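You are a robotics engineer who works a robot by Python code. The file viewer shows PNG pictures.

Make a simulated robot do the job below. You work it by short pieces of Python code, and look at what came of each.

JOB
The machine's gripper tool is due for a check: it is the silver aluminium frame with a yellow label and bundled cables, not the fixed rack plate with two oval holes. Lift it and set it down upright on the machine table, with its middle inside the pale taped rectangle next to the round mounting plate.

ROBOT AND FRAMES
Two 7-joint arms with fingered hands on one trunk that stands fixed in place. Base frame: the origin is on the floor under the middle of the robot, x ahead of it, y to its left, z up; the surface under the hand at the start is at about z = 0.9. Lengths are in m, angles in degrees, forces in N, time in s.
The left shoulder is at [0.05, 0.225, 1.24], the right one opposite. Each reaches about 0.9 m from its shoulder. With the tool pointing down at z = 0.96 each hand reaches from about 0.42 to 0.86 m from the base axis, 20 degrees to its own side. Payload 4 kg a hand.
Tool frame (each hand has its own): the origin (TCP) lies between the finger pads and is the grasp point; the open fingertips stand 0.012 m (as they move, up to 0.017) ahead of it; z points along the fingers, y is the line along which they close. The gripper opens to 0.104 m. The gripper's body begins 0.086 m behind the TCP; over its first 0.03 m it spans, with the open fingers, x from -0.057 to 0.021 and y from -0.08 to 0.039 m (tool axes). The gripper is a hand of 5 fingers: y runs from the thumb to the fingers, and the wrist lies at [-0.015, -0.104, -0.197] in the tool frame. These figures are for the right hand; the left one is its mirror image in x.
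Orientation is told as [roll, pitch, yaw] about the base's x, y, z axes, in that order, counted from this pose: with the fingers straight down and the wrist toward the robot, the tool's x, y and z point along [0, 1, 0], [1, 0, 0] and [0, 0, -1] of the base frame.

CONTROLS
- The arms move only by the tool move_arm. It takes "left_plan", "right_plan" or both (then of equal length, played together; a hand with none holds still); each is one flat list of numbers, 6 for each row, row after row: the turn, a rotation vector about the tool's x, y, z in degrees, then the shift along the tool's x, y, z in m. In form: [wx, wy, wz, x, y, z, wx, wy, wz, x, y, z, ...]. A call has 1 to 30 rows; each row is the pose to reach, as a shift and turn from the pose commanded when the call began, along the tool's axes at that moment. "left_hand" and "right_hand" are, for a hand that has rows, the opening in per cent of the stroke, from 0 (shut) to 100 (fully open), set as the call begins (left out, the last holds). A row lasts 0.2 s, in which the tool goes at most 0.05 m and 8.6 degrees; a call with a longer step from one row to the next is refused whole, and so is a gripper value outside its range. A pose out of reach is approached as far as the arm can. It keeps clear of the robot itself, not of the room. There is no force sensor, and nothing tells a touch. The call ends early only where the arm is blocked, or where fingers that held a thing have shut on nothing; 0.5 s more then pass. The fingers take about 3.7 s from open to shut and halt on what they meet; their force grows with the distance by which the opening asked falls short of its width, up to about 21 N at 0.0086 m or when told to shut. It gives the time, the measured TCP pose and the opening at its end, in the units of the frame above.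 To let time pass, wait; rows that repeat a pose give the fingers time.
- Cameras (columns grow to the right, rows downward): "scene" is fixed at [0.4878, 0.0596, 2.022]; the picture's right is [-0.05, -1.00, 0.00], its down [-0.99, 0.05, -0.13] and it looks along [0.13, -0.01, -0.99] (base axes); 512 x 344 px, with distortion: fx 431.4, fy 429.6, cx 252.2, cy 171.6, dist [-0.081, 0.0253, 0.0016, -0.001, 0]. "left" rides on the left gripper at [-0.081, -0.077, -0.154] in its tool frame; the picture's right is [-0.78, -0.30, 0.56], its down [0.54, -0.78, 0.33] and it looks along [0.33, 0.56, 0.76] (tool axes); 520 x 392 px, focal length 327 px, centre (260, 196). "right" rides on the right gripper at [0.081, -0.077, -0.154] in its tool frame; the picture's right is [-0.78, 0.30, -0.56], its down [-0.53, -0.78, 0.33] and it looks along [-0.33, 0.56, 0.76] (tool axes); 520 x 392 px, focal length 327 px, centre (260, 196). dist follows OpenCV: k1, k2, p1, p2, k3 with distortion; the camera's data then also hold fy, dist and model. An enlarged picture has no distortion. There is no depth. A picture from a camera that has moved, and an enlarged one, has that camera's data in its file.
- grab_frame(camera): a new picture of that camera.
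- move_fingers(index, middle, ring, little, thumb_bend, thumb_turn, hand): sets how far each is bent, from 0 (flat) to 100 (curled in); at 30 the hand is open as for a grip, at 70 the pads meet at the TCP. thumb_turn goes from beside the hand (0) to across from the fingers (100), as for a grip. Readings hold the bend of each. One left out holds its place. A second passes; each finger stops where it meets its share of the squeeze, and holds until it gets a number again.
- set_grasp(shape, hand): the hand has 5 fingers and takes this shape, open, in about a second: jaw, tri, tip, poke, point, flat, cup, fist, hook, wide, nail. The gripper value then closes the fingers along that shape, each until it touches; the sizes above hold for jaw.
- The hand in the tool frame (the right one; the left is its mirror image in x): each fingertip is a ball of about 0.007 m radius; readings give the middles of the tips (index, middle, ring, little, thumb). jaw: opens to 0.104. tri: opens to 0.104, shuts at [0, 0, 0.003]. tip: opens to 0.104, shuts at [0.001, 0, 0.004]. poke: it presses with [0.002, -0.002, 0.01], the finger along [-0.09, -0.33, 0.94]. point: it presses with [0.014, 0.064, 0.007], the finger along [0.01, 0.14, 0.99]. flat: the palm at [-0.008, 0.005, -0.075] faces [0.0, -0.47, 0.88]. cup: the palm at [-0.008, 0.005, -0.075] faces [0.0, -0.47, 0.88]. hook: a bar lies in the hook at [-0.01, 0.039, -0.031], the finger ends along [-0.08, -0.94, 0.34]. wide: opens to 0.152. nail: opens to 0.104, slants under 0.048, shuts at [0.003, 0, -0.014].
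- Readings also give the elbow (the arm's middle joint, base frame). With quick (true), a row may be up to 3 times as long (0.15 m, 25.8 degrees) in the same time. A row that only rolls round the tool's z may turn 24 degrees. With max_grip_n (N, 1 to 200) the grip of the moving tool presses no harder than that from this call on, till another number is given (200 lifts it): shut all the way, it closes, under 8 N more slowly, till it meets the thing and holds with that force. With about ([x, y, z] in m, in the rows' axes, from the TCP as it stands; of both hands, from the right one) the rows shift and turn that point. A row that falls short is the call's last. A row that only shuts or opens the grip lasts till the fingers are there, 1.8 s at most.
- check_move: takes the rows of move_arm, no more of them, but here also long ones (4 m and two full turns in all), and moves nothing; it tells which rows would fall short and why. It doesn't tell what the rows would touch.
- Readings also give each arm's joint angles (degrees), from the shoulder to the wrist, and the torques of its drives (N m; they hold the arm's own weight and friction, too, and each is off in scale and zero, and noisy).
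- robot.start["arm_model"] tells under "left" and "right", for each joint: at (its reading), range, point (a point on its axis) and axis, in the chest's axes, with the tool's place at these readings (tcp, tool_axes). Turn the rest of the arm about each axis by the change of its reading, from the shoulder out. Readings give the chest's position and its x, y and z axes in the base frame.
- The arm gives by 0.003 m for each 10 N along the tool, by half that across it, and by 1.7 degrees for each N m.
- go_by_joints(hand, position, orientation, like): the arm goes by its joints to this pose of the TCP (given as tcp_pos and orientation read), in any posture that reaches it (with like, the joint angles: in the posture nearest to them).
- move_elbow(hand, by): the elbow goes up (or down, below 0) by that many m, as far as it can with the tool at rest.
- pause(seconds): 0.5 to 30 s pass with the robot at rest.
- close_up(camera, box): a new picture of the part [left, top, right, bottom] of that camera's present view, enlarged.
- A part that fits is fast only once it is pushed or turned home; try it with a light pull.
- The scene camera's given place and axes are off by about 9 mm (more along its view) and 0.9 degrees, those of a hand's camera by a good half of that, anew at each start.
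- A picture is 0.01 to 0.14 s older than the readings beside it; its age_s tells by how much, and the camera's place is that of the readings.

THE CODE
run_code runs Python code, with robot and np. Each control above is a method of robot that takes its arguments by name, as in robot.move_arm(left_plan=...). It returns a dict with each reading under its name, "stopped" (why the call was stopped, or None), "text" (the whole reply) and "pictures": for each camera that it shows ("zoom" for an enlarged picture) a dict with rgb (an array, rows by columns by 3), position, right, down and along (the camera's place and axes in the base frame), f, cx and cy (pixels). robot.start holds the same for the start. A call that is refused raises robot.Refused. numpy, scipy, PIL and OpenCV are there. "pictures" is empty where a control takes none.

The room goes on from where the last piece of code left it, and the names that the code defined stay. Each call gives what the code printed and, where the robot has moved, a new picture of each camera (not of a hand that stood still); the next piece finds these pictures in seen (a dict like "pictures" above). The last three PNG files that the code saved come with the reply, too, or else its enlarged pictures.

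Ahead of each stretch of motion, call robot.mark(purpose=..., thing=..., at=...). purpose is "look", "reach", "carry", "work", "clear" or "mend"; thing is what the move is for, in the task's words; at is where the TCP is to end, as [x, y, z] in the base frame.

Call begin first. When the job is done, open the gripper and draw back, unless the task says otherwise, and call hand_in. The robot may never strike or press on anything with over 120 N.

Request:
begin()

```text
The code runs in /workdir/runs/start0.
time: 0.0
left_tcp_pos: [0.5553, 0.2417, 1.2743]
left_orientation: [-0.1, 0.0, -0.1]
left_grip_width: 0.1035
left_shape: jaw
left_bend: [30.0, 30.0, 30.0, 30.0, 30.0, 97.0]
left_fingertips: [[-0.0062, 0.058, 0.0024], [0.011, 0.0587, 0.0044], [0.0279, 0.0602, 0.0006], [0.0436, 0.0568, -0.0184], [-0.0002, -0.0593, 0.0021]]
left_joint angles: [93.2, 46.4, -53.0, 100.7, 69.3, -104.2, 44.2]
left_joint torques: [17.56, -1.4, 9.27, 1.76, -0.95, 0.62, 0.18]
left_elbow: [0.3018, 0.4677, 1.2677]
right_tcp_pos: [0.5574, -0.1743, 1.2394]
right_orientation: [0.0, 0.0, -0.2]
right_grip_width: 0.1036
right_shape: jaw
right_bend: [30.0, 30.0, 30.0, 30.0, 30.0, 97.0]
right_fingertips: [[0.0066, 0.0574, 0.0027], [-0.0111, 0.0583, 0.0039], [-0.0283, 0.0588, -0.0006], [-0.0433, 0.057, -0.0187], [-0.0004, -0.0583, 0.0019]]
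right_joint angles: [110.8, 45.2, -83.1, 104.2, -102.2, 88.3, -121.4]
right_joint torques: [15.54, -1.63, 8.91, 0.33, -0.39, -0.54, 0.03]
right_elbow: [0.2941, -0.4575, 1.3339]
chest position: [-0.0004, 0.0001, 1.2407]
chest axes: [[1.0, 0.0, 0.0], [0.0, 1.0, 0.0], [0.0, 0.0, 1.0]]
at 0 s; pictures: scene, right, left
```

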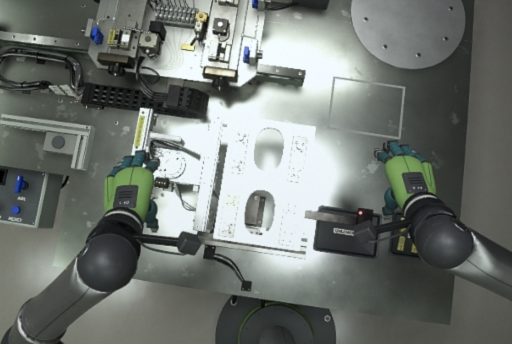

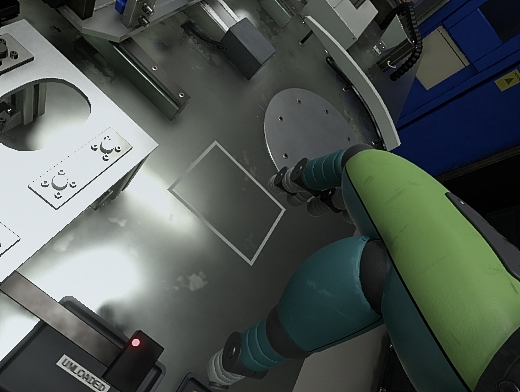

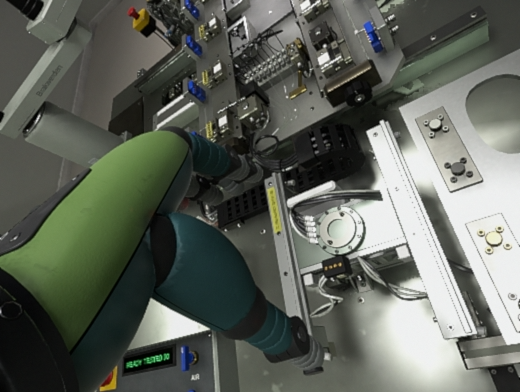

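```python
from PIL import Image
print(robot.start.keys())
for c,p in robot.start['pictures'].items():
    print(c,{k:v for k,v in p.items() if k!='rgb'})
print(robot.start['arm_model'])
z1=robot.close_up(camera='scene',box=[90,90,270,270])
z2=robot.close_up(camera='left',box=[240,100,500,380])
z3=robot.close_up(camera='scene',box=[0,0,512,344])
for z in (z1,z2,z3):
    print({k:(v if k!='rgb' else v.shape) for k,v in z['pictures']['zoom'].items()})
```

```text
dict_keys(['stopped', 'text', 'time', 'left_tcp_pos', 'left_orientation', 'left_grip_width', 'left_shape', 'left_bend', 'left_fingertips', 'left_joint angles', 'left_joint torques', 'left_elbow', 'right_tcp_pos', 'right_orientation', 'right_grip_width', 'right_shape', 'right_bend', 'right_fingertips', 'right_joint angles', 'right_joint torques', 'right_elbow', 'chest position', 'chest axes', 'pictures', 'arm_model'])
scene {'position': array([0.4878, 0.0596, 2.022 ]), 'right': array([-0.0529, -0.9986,  0.    ]), 'down': array([-0.9895,  0.0524, -0.1346]), 'along': array([ 0.1344, -0.0071, -0.9909]), 'f': 431.4, 'cx': 252.2, 'cy': 171.6, 'fy': 429.6, 'dist': array([-0.081 ,  0.0253,  0.0016, -0.001 ,  0.    ]), 'model': 'radial', 'age_s': 0.034}
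right {'position': array([ 0.4798, -0.0917,  1.3933]), 'right': array([ 0.295 , -0.7765,  0.5569]), 'down': array([-0.7778, -0.5336, -0.332 ]), 'along': array([ 0.555 , -0.3351, -0.7614]), 'f': 326.7, 'cx': 260.0, 'cy': 196.0, 'age_s': 0.046}
left {'position': array([0.4796, 0.1615, 1.43  ]), 'right': array([-0.2954, -0.7765, -0.5566]), 'down': array([-0.7777,  0.5337, -0.3321]), 'along': array([ 0.5549,  0.3348, -0.7616]), 'f': 326.7, 'cx': 260.0, 'cy': 196.0, 'age_s': 0.044}
{'left': {'at': [93.22, 46.43, -53.01, 100.71, 69.31, -104.24, 44.23], 'range': [[-66.0, 170.0], [-23.0, 147.0], [-147.0, 147.0], [2.0, 144.0], [-164.0, 164.0], [-115.0, 115.0], [-172.0, 172.0]], 'point': [[0.05, 0.155, 0.0], [0.05, 0.225, 0.0], [0.1223, 0.3011, 0.0041], [0.3017, 0.4676, 0.0262], [0.3602, 0.4084, 0.0943], [0.4515, 0.2569, 0.2322], [0.4846, 0.2568, 0.1883]], 'axis': [[0.0, -1.0, 0.0], [-0.0561, 0.0, 0.9984], [-0.6881, -0.7246, -0.0387], [0.4801, -0.4146, -0.7731], [-0.4068, 0.6755, -0.615], [-0.5575, -0.7169, -0.4187], [-0.6013, 0.001, 0.799]], 'slides': [False, False, False, False, False, False, False], 'tcp': [0.5558, 0.2416, 0.035], 'tool_axes': [[0.0002, 1.0, -0.0011], [1.0, -0.0002, -0.0006], [-0.0006, -0.0011, -1.0]]}, 'right': {'at': [110.75, 45.19, -83.08, 104.23, -102.19, 88.27, -121.38], 'range': [[-66.0, 170.0], [-23.0, 147.0], [-147.0, 147.0], [2.0, 144.0], [-164.0, 164.0], [-115.0, 115.0], [-172.0, 172.0]], 'point': [[0.05, -0.155, 0.0], [0.05, -0.225, 0.0], [0.1192, -0.2995, 0.0262], [0.293, -0.4593, 0.0946], [0.3547, -0.3796, 0.1319], [0.4523, -0.1883, 0.1969], [0.4854, -0.1883, 0.1529]], 'axis': [[0.0, -1.0, 0.0], [0.3543, 0.0, -0.9351], [0.6591, -0.7094, 0.2497], [-0.4317, -0.085, 0.898], [0.4349, 0.8526, 0.2897], [-0.6813, 0.5219, -0.5133], [0.6017, -0.0001, -0.7987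]], 'slides': [False, False, False, False, False, False, False], 'tcp': [0.5568, -0.1732, -0.0004], 'tool_axes': [[0.0012, 1.0, 0.0007], [1.0, -0.0012, -0.0002], [-0.0002, 0.0007, -1.0]]}}
{'position': array([0.4878, 0.0596, 2.022 ]), 'right': array([-0.0529, -0.9986,  0.    ]), 'down': array([-0.9895,  0.0524, -0.1346]), 'along': array([ 0.1344, -0.0071, -0.9909]), 'f': 813.8, 'cx': 394.1, 'cy': 156.8, 'age_s': 0.034, 'rgb': (346, 512, 3)}
{'position': array([0.4796, 0.1615, 1.43  ]), 'right': array([-0.2954, -0.7765, -0.5566]), 'down': array([-0.7777,  0.5337, -0.3321]), 'along': array([ 0.5549,  0.3348, -0.7616]), 'f': 457.4, 'cx': 156.0, 'cy': 134.4, 'age_s': 0.044, 'rgb': (392, 520, 3)}
{'position': array([0.4878, 0.0596, 2.022 ]), 'right': array([-0.0529, -0.9986,  0.    ]), 'down': array([-0.9895,  0.0524, -0.1346]), 'along': array([ 0.1344, -0.0071, -0.9909]), 'f': 414.8, 'cx': 251.3, 'cy': 172.9, 'age_s': 0.034, 'rgb': (346, 512, 3)}
at 0 s; pictures: 002_zoom.png, 003_zoom.png, 004_zoom.png
```

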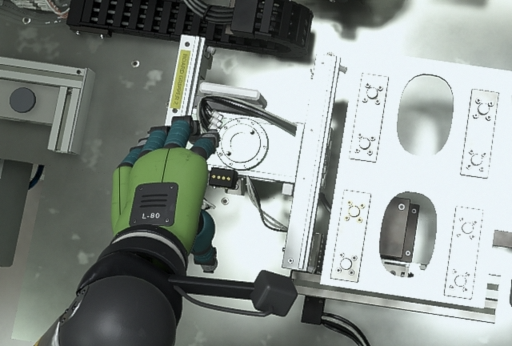

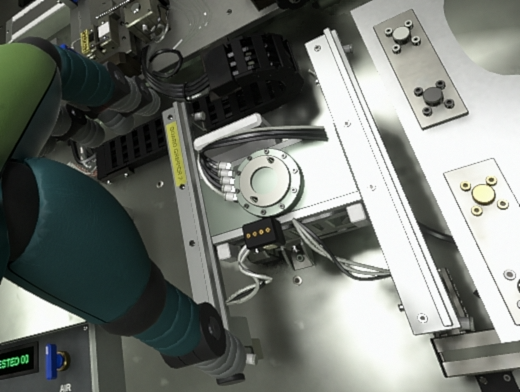

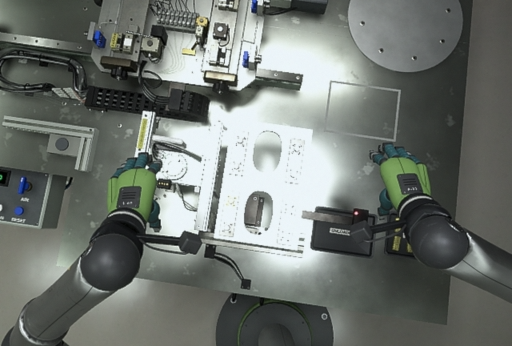

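```python
import cv2
def save(p,name,s=2):
    im=Image.fromarray(p['rgb']); im=im.resize((im.width*s,im.height*s),Image.LANCZOS); im.save(name)
def zoom(cam,box,name=None,s=2):
    p=robot.close_up(camera=cam,box=box)['pictures']['zoom']
    if name: save(p,name,s)
    return p
S0=robot.start['pictures']
a=zoom('scene',[120,100,240,180],'a.png')
b=zoom('scene',[120,170,240,250],'b.png')
c=zoom('left',[250,150,410,270],'c.png')
```

```text
at 0 s; pictures: a.png, b.png, c.png
```

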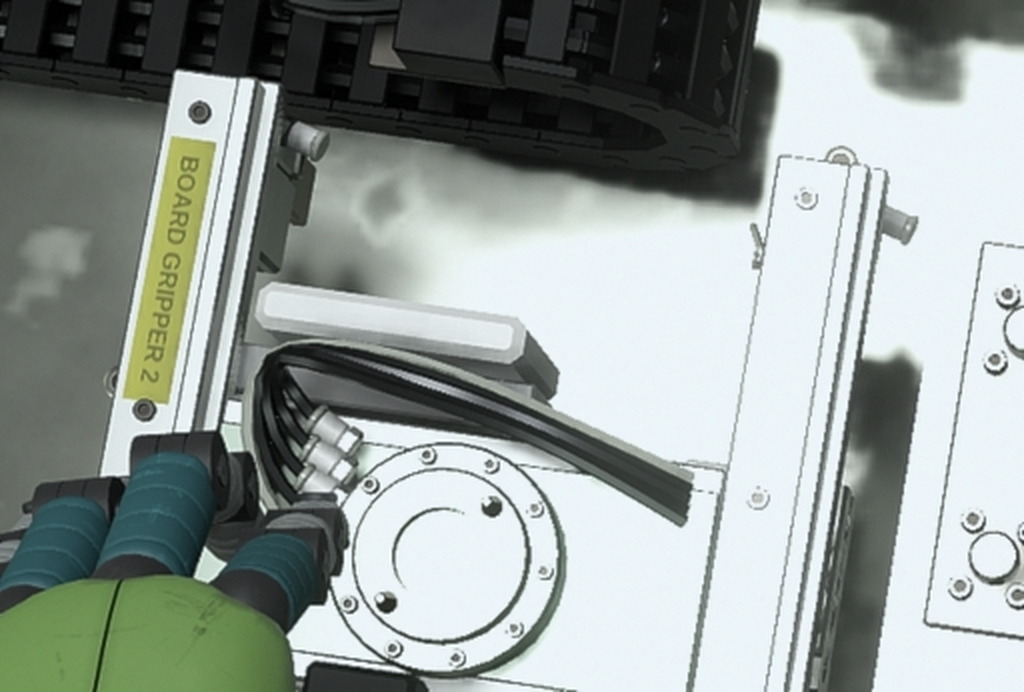

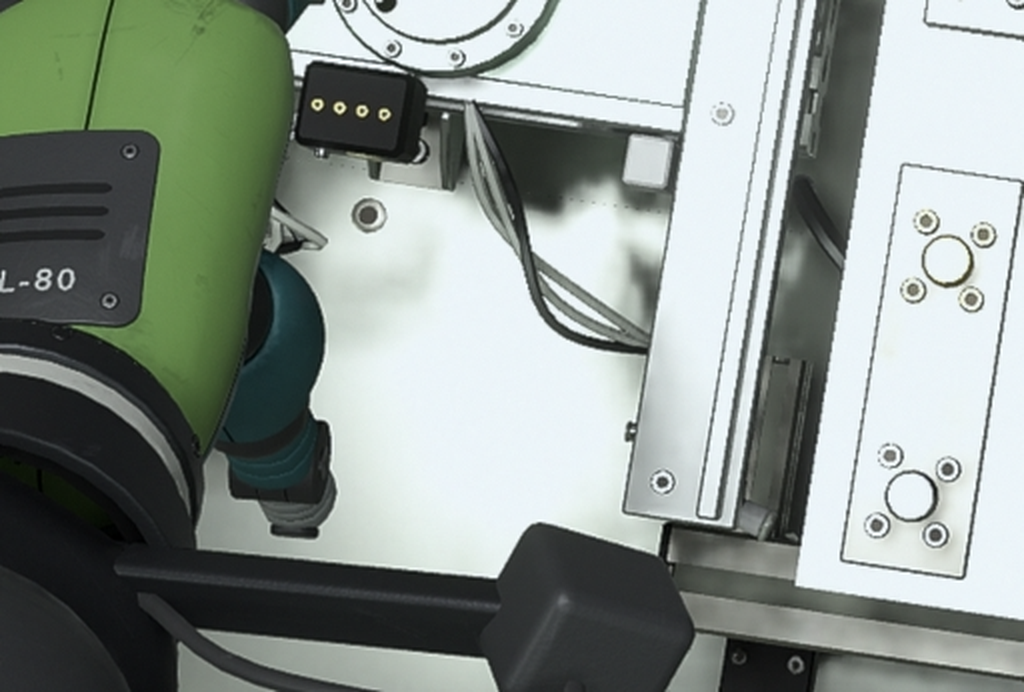

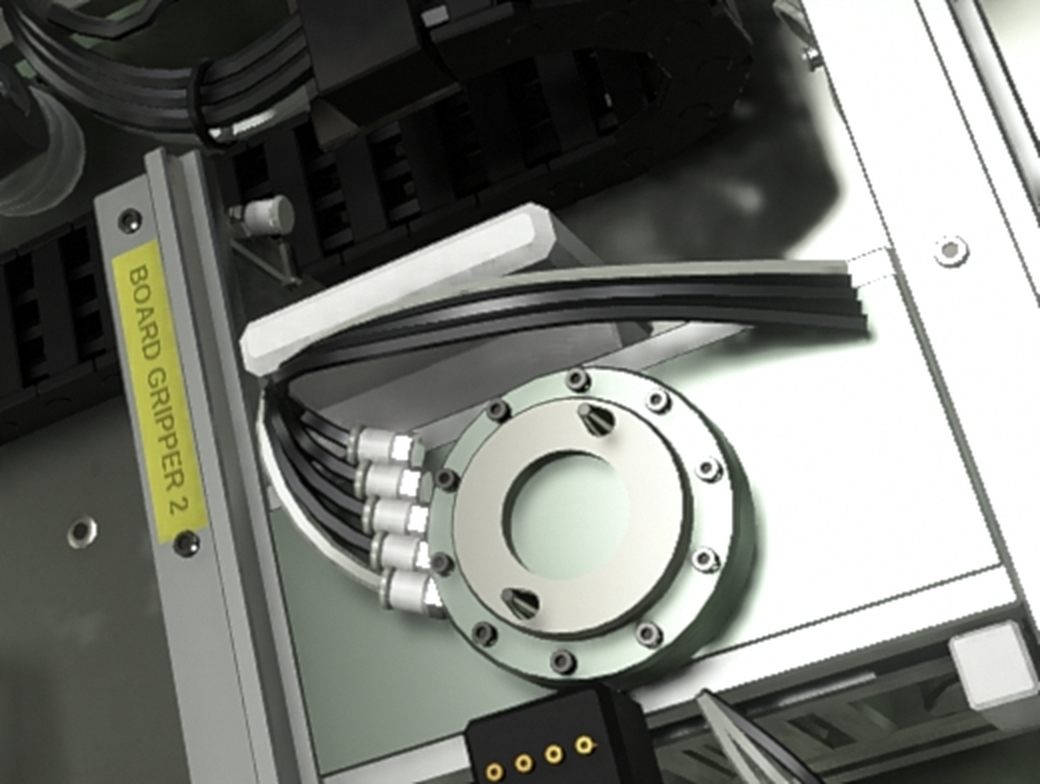

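```python
d=zoom('left',[270,240,430,360],'d.png')
e=zoom('left',[360,240,520,392],'e.png')
f=zoom('left',[340,90,500,210],'f.png')
```

```text
at 0 s; pictures: d.png, e.png, f.png
```

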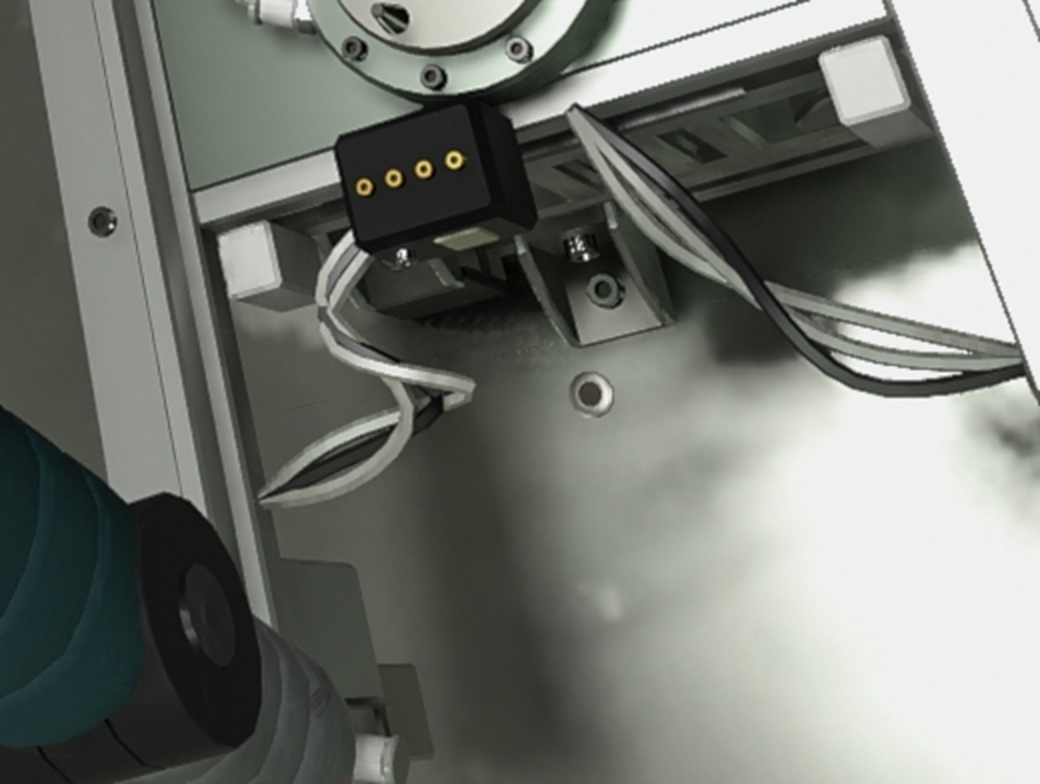

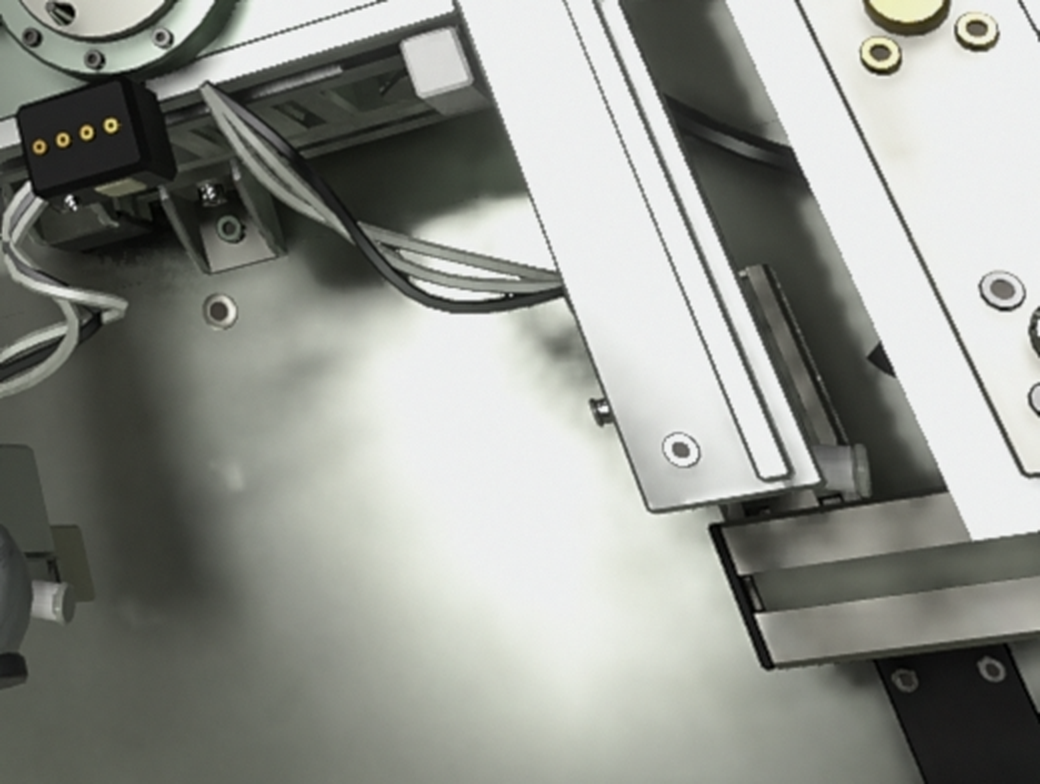

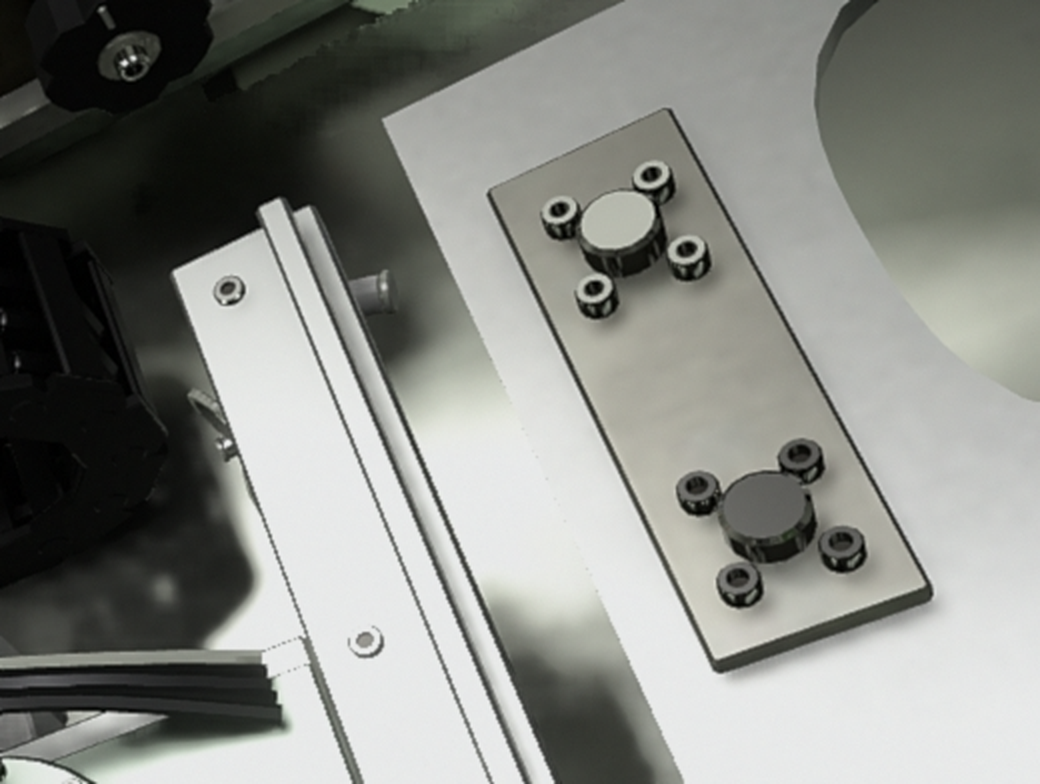

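```python
g=zoom('scene',[210,110,330,190],'g.png')
h=zoom('right',[0,100,180,235],'h.png')
i_=zoom('scene',[305,65,425,145],'i.png')
```

```text
at 0 s; pictures: g.png, h.png, i.png
```

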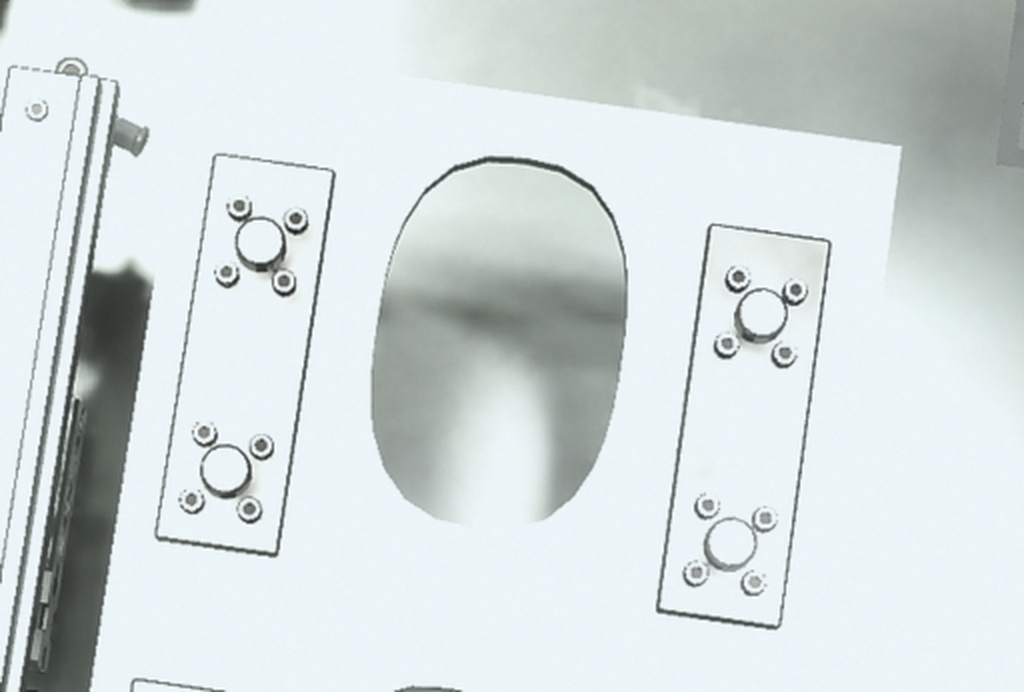

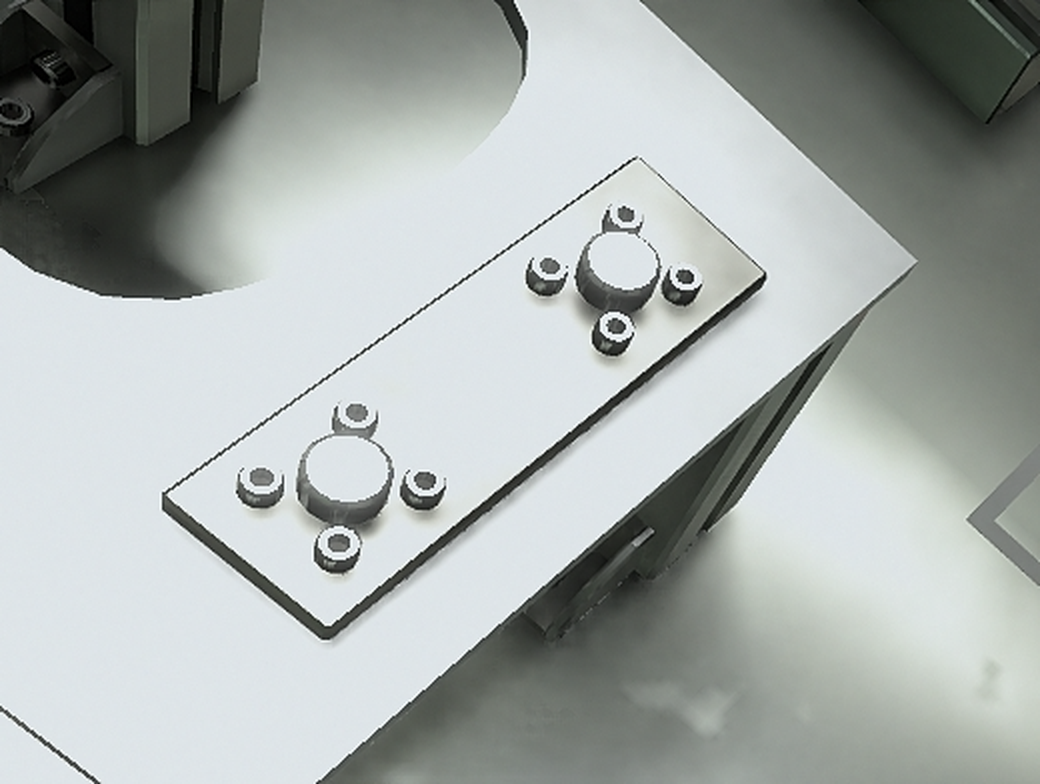

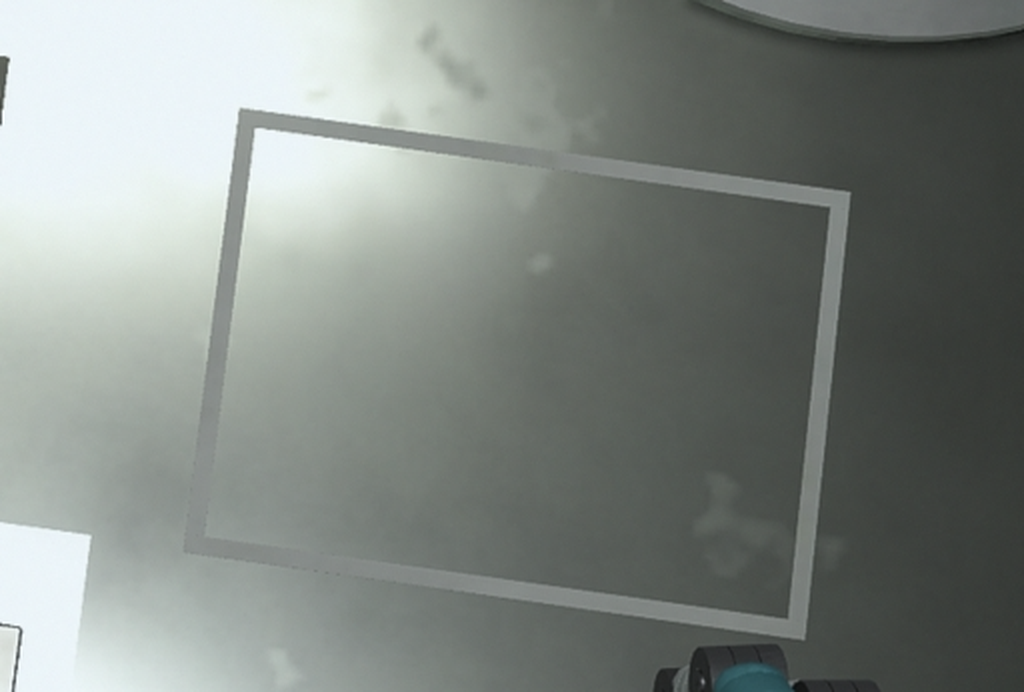

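```python
j=zoom('right',[150,80,390,270],'j.png')
k=zoom('right',[0,0,160,120],'k.png')
l=zoom('scene',[340,0,480,94],'l.png')
```

```text
at 0 s; pictures: j.png, k.png, l.png
```

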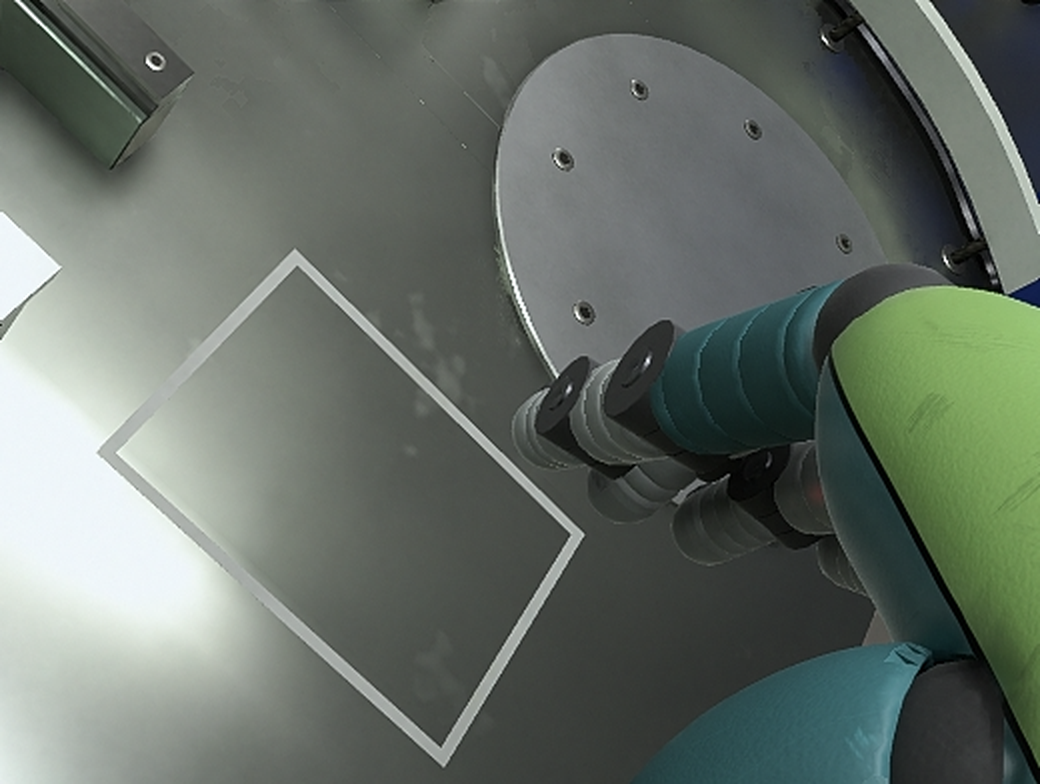

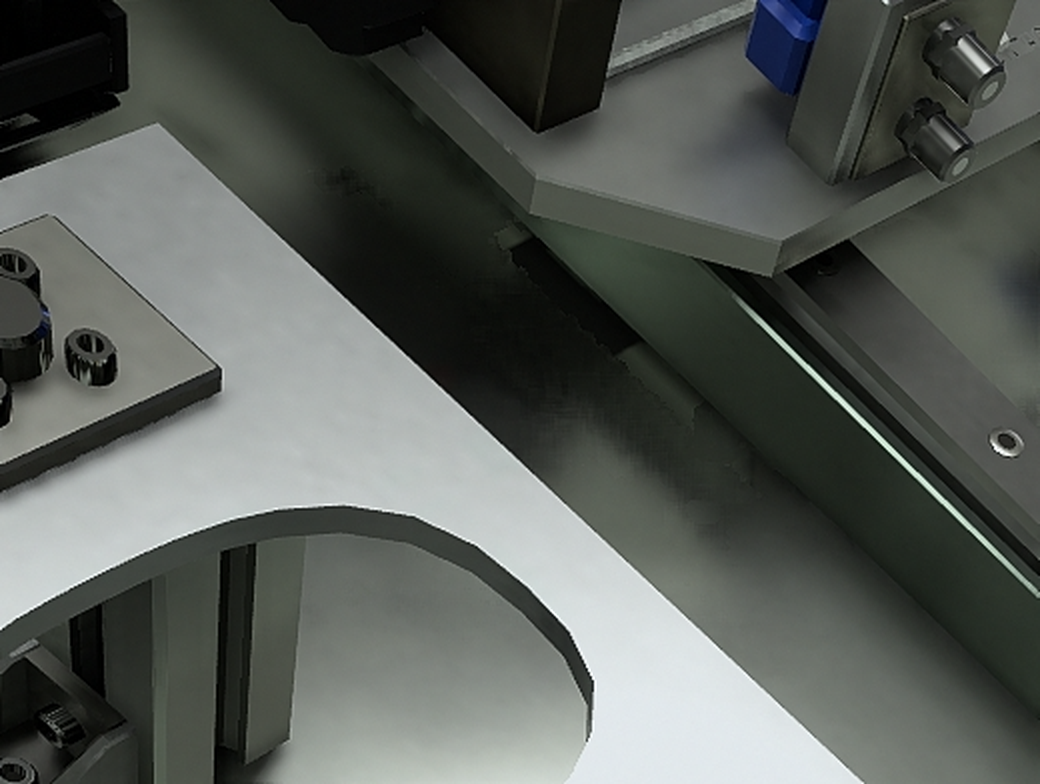

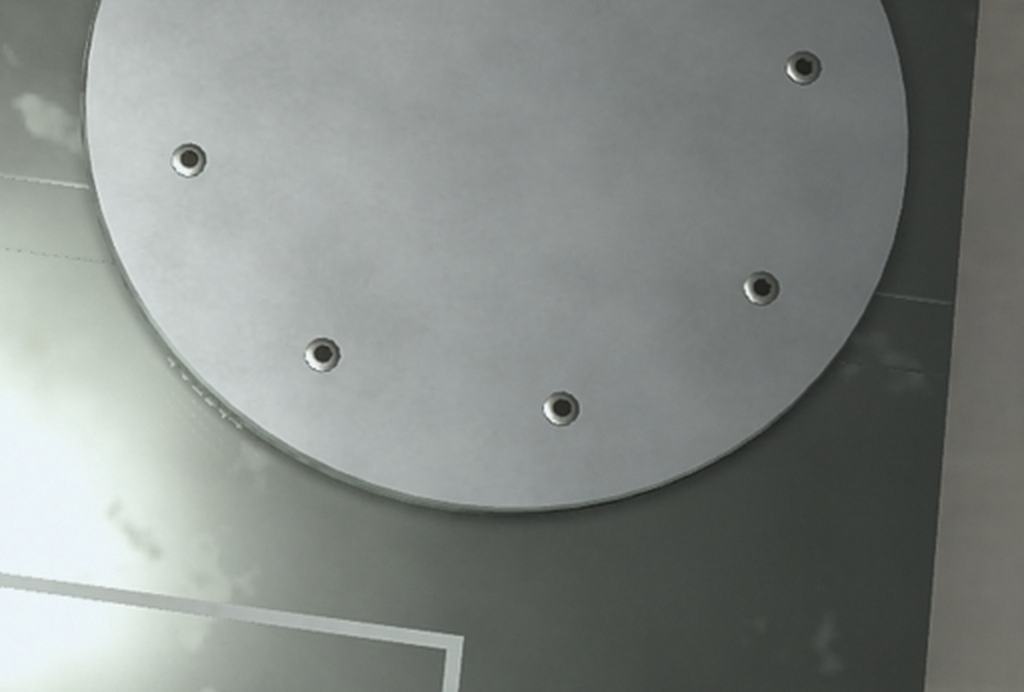

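```python
from scipy.optimize import least_squares
from scipy.spatial.transform import Rotation as Rot
for p,cam in ((a,'scene'),(b,'scene'),(c,'left'),(d,'left'),(e,'left'),(f,'left'),(g,'scene'),(h,'right'),(i_,'scene'),(j,'right'),(k,'right'),(l,'scene')): p['cam']=cam
OBS={
'L1':[(a,199,111),(c,129,220)],'L2':[(a,144,409),(c,186,542)],
'R1':[(a,806,197),(f,229,289)],'R2':[(a,757,497),(c,950,250),(f,366,640)],'R4':[(b,662,482),(e,680,449)],
'F1':[(a,491,464),(c,577,379)],'F2':[(a,535,509),(c,656,399)],'F3':[(a,544,571),(c,707,468)],'F4':[(a,515,629),(c,705,558)],'F5':[(a,456,658),(c,648,633)],'F6':[(a,393,649),(c,563,661)],'F7':[(a,348,603),(c,483,632)],'F8':[(a,428,455),(c,498,409)],'F9':[(a,370,485),(c,447,479)],
'G1':[(b,317,104),(d,364,187)],'G4':[(b,384,114),(d,454,160)],
'Tscrew':[(b,369,214),(d,590,394)],
'ra1':[(g,239,206),(f,560,210)],'ra2':[(g,296,218),(f,652,175),(k,90,343)],'ra3':[(g,226,272),(f,595,290)],'ra4':[(g,284,281),(f,689,251)],
'rb1':[(g,204,432),(f,697,487)],'rb2':[(g,261,445),(f,801,454)],'rb3':[(g,191,499),(f,739,578)],'rb4':[(g,249,509),(f,842,543)],
'rc1':[(g,738,277),(h,625,214)],'rc2':[(g,796,290),(h,684,277)],'rc3':[(g,727,344),(h,548,267)],'rc4':[(g,784,353),(h,615,326)],
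'rd1':[(g,707,505),(h,356,412)],'rd2':[(g,765,518),(h,424,481)],'rd3':[(g,696,572),(h,261,478)],'rd4':[(g,754,581),(h,338,543)],
'rackFR':[(g,902,146),(h,917,262)],'rackFL':[(f,383,120),(k,158,123)],
'spR':[(g,335,171),(f,669,108),(k,220,368)],'spL':[(g,215,154),(f,488,191),(k,50,214)],
'T1':[(i_,239,108),(j,295,249)],'T2':[(i_,851,192),(j,585,534)],'T3':[(i_,805,640),(j,444,767)],'T4':[(i_,184,551),(j,97,453)],
'P1':[(l,189,159),(j,563,158)],'P2':[(l,322,354),(j,584,312)],
'blkL':[(a,266,298),(c,250,346)],'blkR':[(a,515,338),(c,539,225)],
'sq':[(b,648,160),(d,865,78)],
}
def camR(p): 
    M=np.array([p['right'],p['down'],p['along']]).T
    u,s,vt=np.linalg.svd(M); return u@vt
CORR={'scene':np.zeros(6),'left':np.zeros(6),'right':np.zeros(6)}
def pose(p,corr=None):
    cc=(corr or CORR)[p['cam']]; R=camR(p)
    return np.array(p['position'])+R@cc[3:], R@Rot.from_rotvec(cc[:3]).as_matrix()
def proj(p,X,corr=None,s=2):
    o,R=pose(p,corr); q=(np.array(X)-o)@R
    return np.stack([p['f']*q[...,0]/q[...,2]+p['cx'],p['f']*q[...,1]/q[...,2]+p['cy']],-1)*s
def ray(p,u,v,s=2):
    o,R=pose(p); dd=R@np.array([(u/s-p['cx'])/p['f'],(v/s-p['cy'])/p['f'],1]); return o,dd/np.linalg.norm(dd)
def onz(p,u,v,z,s=2):
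    o,dd=ray(p,u,v,s); return o+dd*(z-o[2])/dd[2]
def tri(obs):
    A=np.zeros((3,3));B=np.zeros(3)
    for p,u,v in obs:
        o,dd=ray(p,u,v); M=np.eye(3)-np.outer(dd,dd); A+=M;B+=M@o
    return np.linalg.solve(A,B)
def bundle(OBS,groups):
    global CORR
    names=list(OBS); cams=['scene','left','right']
    x0=np.concatenate([np.concatenate([CORR[c_] for c_ in cams])]+[tri(OBS[n]) for n in names])
    def res(x):
        corr={c_:x[6*i:6*i+6] for i,c_ in enumerate(cams)}; P=dict(zip(names,x[18:].reshape(-1,3))); r=[]
        for n in names:
            for p,u,v in OBS[n]: r+=list((proj(p,P[n],corr)-[u,v])/1.5)
        r+=list(corr['scene'][:3]/np.radians(.55))+list(corr['scene'][3:]/[.005,.005,.009])
        for c_ in cams[1:]: r+=list(corr[c_][:3]/np.radians(.3))+list(corr[c_][3:]/.003)
        for gq in groups:
            zs=np.array([P[n][2] for n in gq]); r+=list((zs-zs.mean())/.0005)
        return np.array(r)
    s=least_squares(res,x0,loss='soft_l1',x_scale=0.01)
    CORR={c_:s.x[6*i:6*i+6] for i,c_ in enumerate(cams)}
    P=dict(zip(names,s.x[18:].reshape(-1,3)))
    for c_ in cams: print(c_,np.degrees(CORR[c_][:3]).round(2),CORR[c_][3:].round(4))
    for n in names: print(n,P[n].round(4),[float(np.linalg.norm(proj(p,P[n])-[u,v]).round(1)) for p,u,v in OBS[n]])
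    return P
groups=[['T1','T2','T3','T4'],[n for n in OBS if n[:2] in('ra','rb','rc','rd') and len(n)==3],['rackFR','rackFL'],['P1','P2'],['L1','L2','R1','R2','R4'],['F%d'%q for q in range(1,10)]]
P=bundle(OBS,groups)
```

```text
scene [ 0.02 -0.22  0.35] [-0.0048  0.0016  0.0003]
left [ 0.27 -0.13  0.19] [ 0.001   0.0009 -0.0005]
right [-0.01 -0.42 -0.19] [ 0.0016 -0.0012  0.0008]
L1 [0.7782 0.3111 1.0351] [0.5, 0.6]
L2 [0.6947 0.3282 1.0352] [0.5, 0.5]
R1 [0.7437 0.1431 1.0353] [0.6, 0.4]
R2 [0.6602 0.1604 1.0353] [0.9, 0.5, 0.7]
R4 [0.5028 0.1931 1.0352] [0.9, 0.5]
F1 [0.6706 0.2309 1.0503] [0.9, 0.7]
F2 [0.6579 0.2194 1.0505] [1.1, 0.8]
F3 [0.6407 0.2175 1.0504] [0.4, 0.3]
F4 [0.6255 0.2259 1.0505] [1.0, 0.6]
F5 [0.6185 0.2419 1.0504] [0.4, 0.3]
F6 [0.6219 0.2587 1.0504] [0.4, 0.3]
F7 [0.6349 0.2704 1.0503] [0.6, 0.5]
F8 [0.6741 0.2477 1.0503] [0.5, 0.4]
F9 [0.6668 0.2636 1.0503] [0.5, 0.4]
G1 [0.6074 0.278  1.057 ] [0.4, 0.2]
G4 [0.6036 0.2602 1.0573] [0.5, 0.3]
Tscrew [0.5928 0.2996 0.8907] [0.4, 0.3]
ra1 [0.7111 0.0887 1.0435] [0.5, 0.4]
ra2 [0.7067 0.0734 1.0435] [0.1, 0.1, 0.1]
ra3 [0.6928 0.0932 1.0434] [0.3, 0.2]
ra4 [0.6893 0.0775 1.0434] [0.6, 0.4]
rb1 [0.6492 0.1016 1.0434] [0.2, 0.1]
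rb2 [0.6447 0.0862 1.0435] [0.6, 0.3]
rb3 [0.6311 0.1058 1.0435] [0.6, 0.3]
rb4 [0.6275 0.0905 1.0435] [0.1, 0.0]
rc1 [ 0.6832 -0.0456  1.0435] [0.1, 0.1]
rc2 [ 0.6786 -0.0609  1.0435] [0.8, 0.5]
rc3 [ 0.6649 -0.0413  1.0434] [0.4, 0.3]
rc4 [ 0.6616 -0.0566  1.0435] [0.3, 0.2]
rd1 [ 0.6214 -0.0328  1.0435] [0.5, 0.3]
rd2 [ 0.6168 -0.048   1.0434] [0.3, 0.2]
rd3 [ 0.6032 -0.0285  1.0434] [0.3, 0.2]
rd4 [ 0.5999 -0.0438  1.0434] [0.4, 0.2]
rackFR [ 0.7197 -0.0947  1.031 ] [0.8, 0.6]
rackFL [0.7602 0.0996 1.031 ] [0.3, 0.3]
spR [0.7206 0.0622 1.0374] [0.7, 0.5, 0.4]
spL [0.7276 0.0946 1.0368] [0.6, 0.5, 0.2]
T1 [ 0.8916 -0.1765  0.8944] [0.5, 0.7]
T2 [ 0.8512 -0.3729  0.8944] [0.2, 0.4]
T3 [ 0.7039 -0.3421  0.8944] [0.6, 0.8]
T4 [ 0.7447 -0.1465  0.8944] [0.7, 0.8]
P1 [ 1.0521 -0.2817  0.9018] [0.1, 0.2]
P2 [ 0.9672 -0.3265  0.9018] [0.2, 0.2]
blkL [0.7211 0.2914 1.0471] [1.0, 0.7]
blkR [0.7054 0.223  1.0494] [0.3, 0.3]
sq [0.5898 0.1936 1.0318] [0.5, 0.3]
at 0 s; pictures: none, as the robot has not moved
```

```python
def zoom(cam,box,name=None,s=2,gamma=1):
    p=robot.close_up(camera=cam,box=box)['pictures']['zoom']; p['cam']=cam
    if name:
        q=dict(p); q['rgb']=(255*(p['rgb']/255.)**gamma).astype(np.uint8); save(q,name,s)
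    return p
m=zoom('left',[295,245,385,313],'m.png',gamma=.6)
n=zoom('left',[270,165,360,233],'n.png',gamma=.6)
o_=zoom('left',[345,230,435,298],'o.png',gamma=.6)
print(tri([(b,420,152),(d,605,291)]))
```

```text
[0.60971456 0.28115369 0.90358779]
at 0 s; pictures: m.png, n.png, o.png
```

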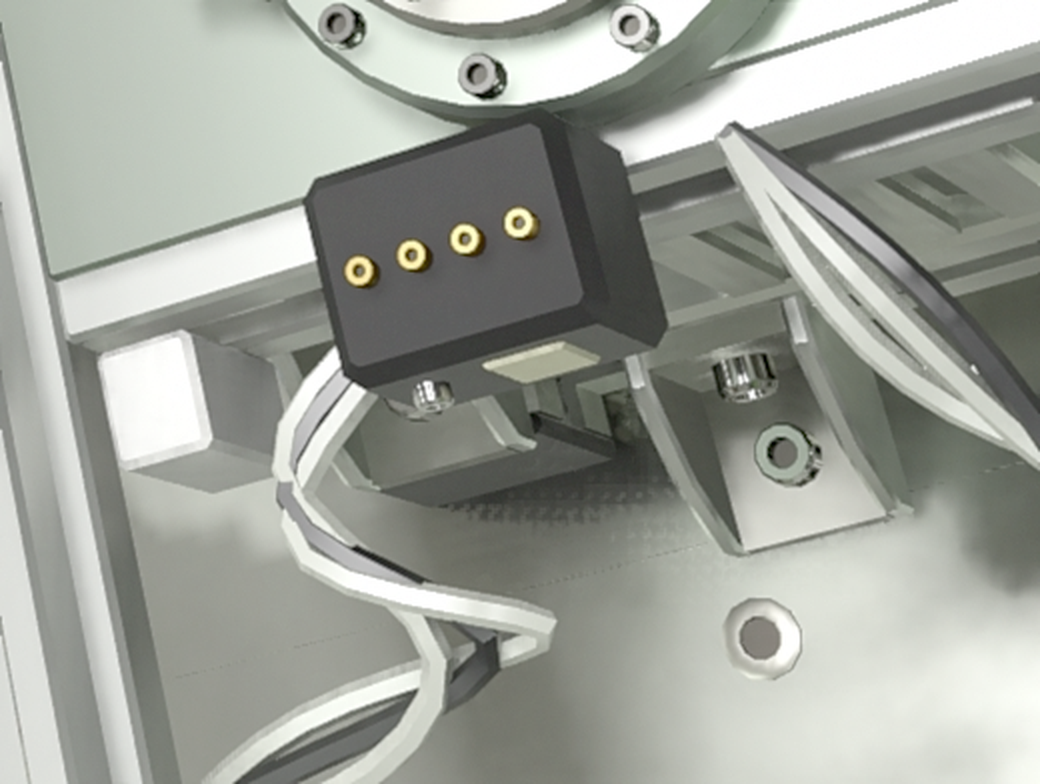

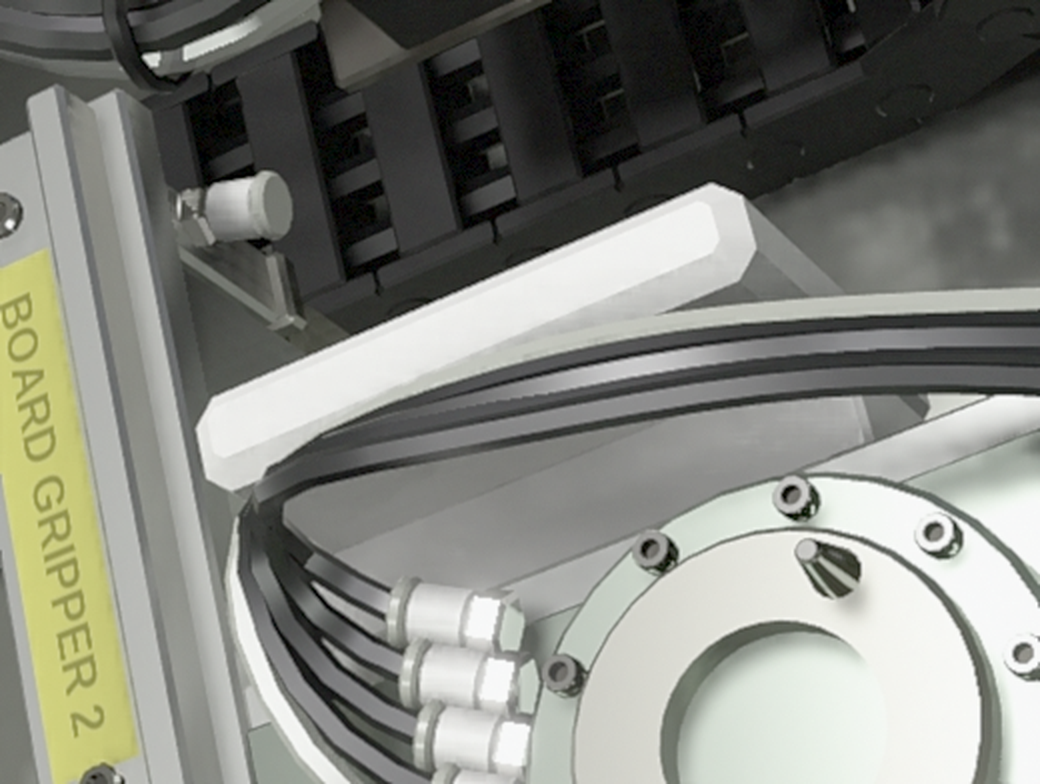

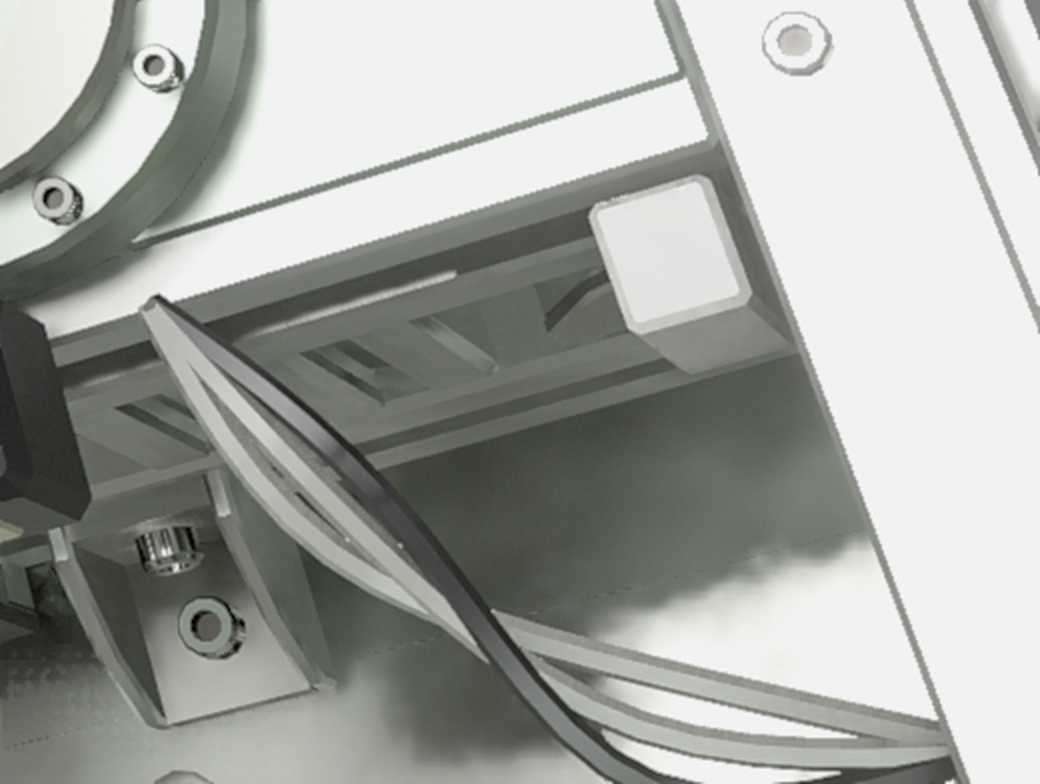

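```python
p1=zoom('scene',[130,102,215,159],'p1.png',gamma=.8)
p2=zoom('scene',[140,145,225,202],'p2.png',gamma=1.3)
p3=zoom('scene',[175,185,260,242],'p3.png',gamma=.8)
```

```text
at 0 s; pictures: p1.png, p2.png, p3.png
```

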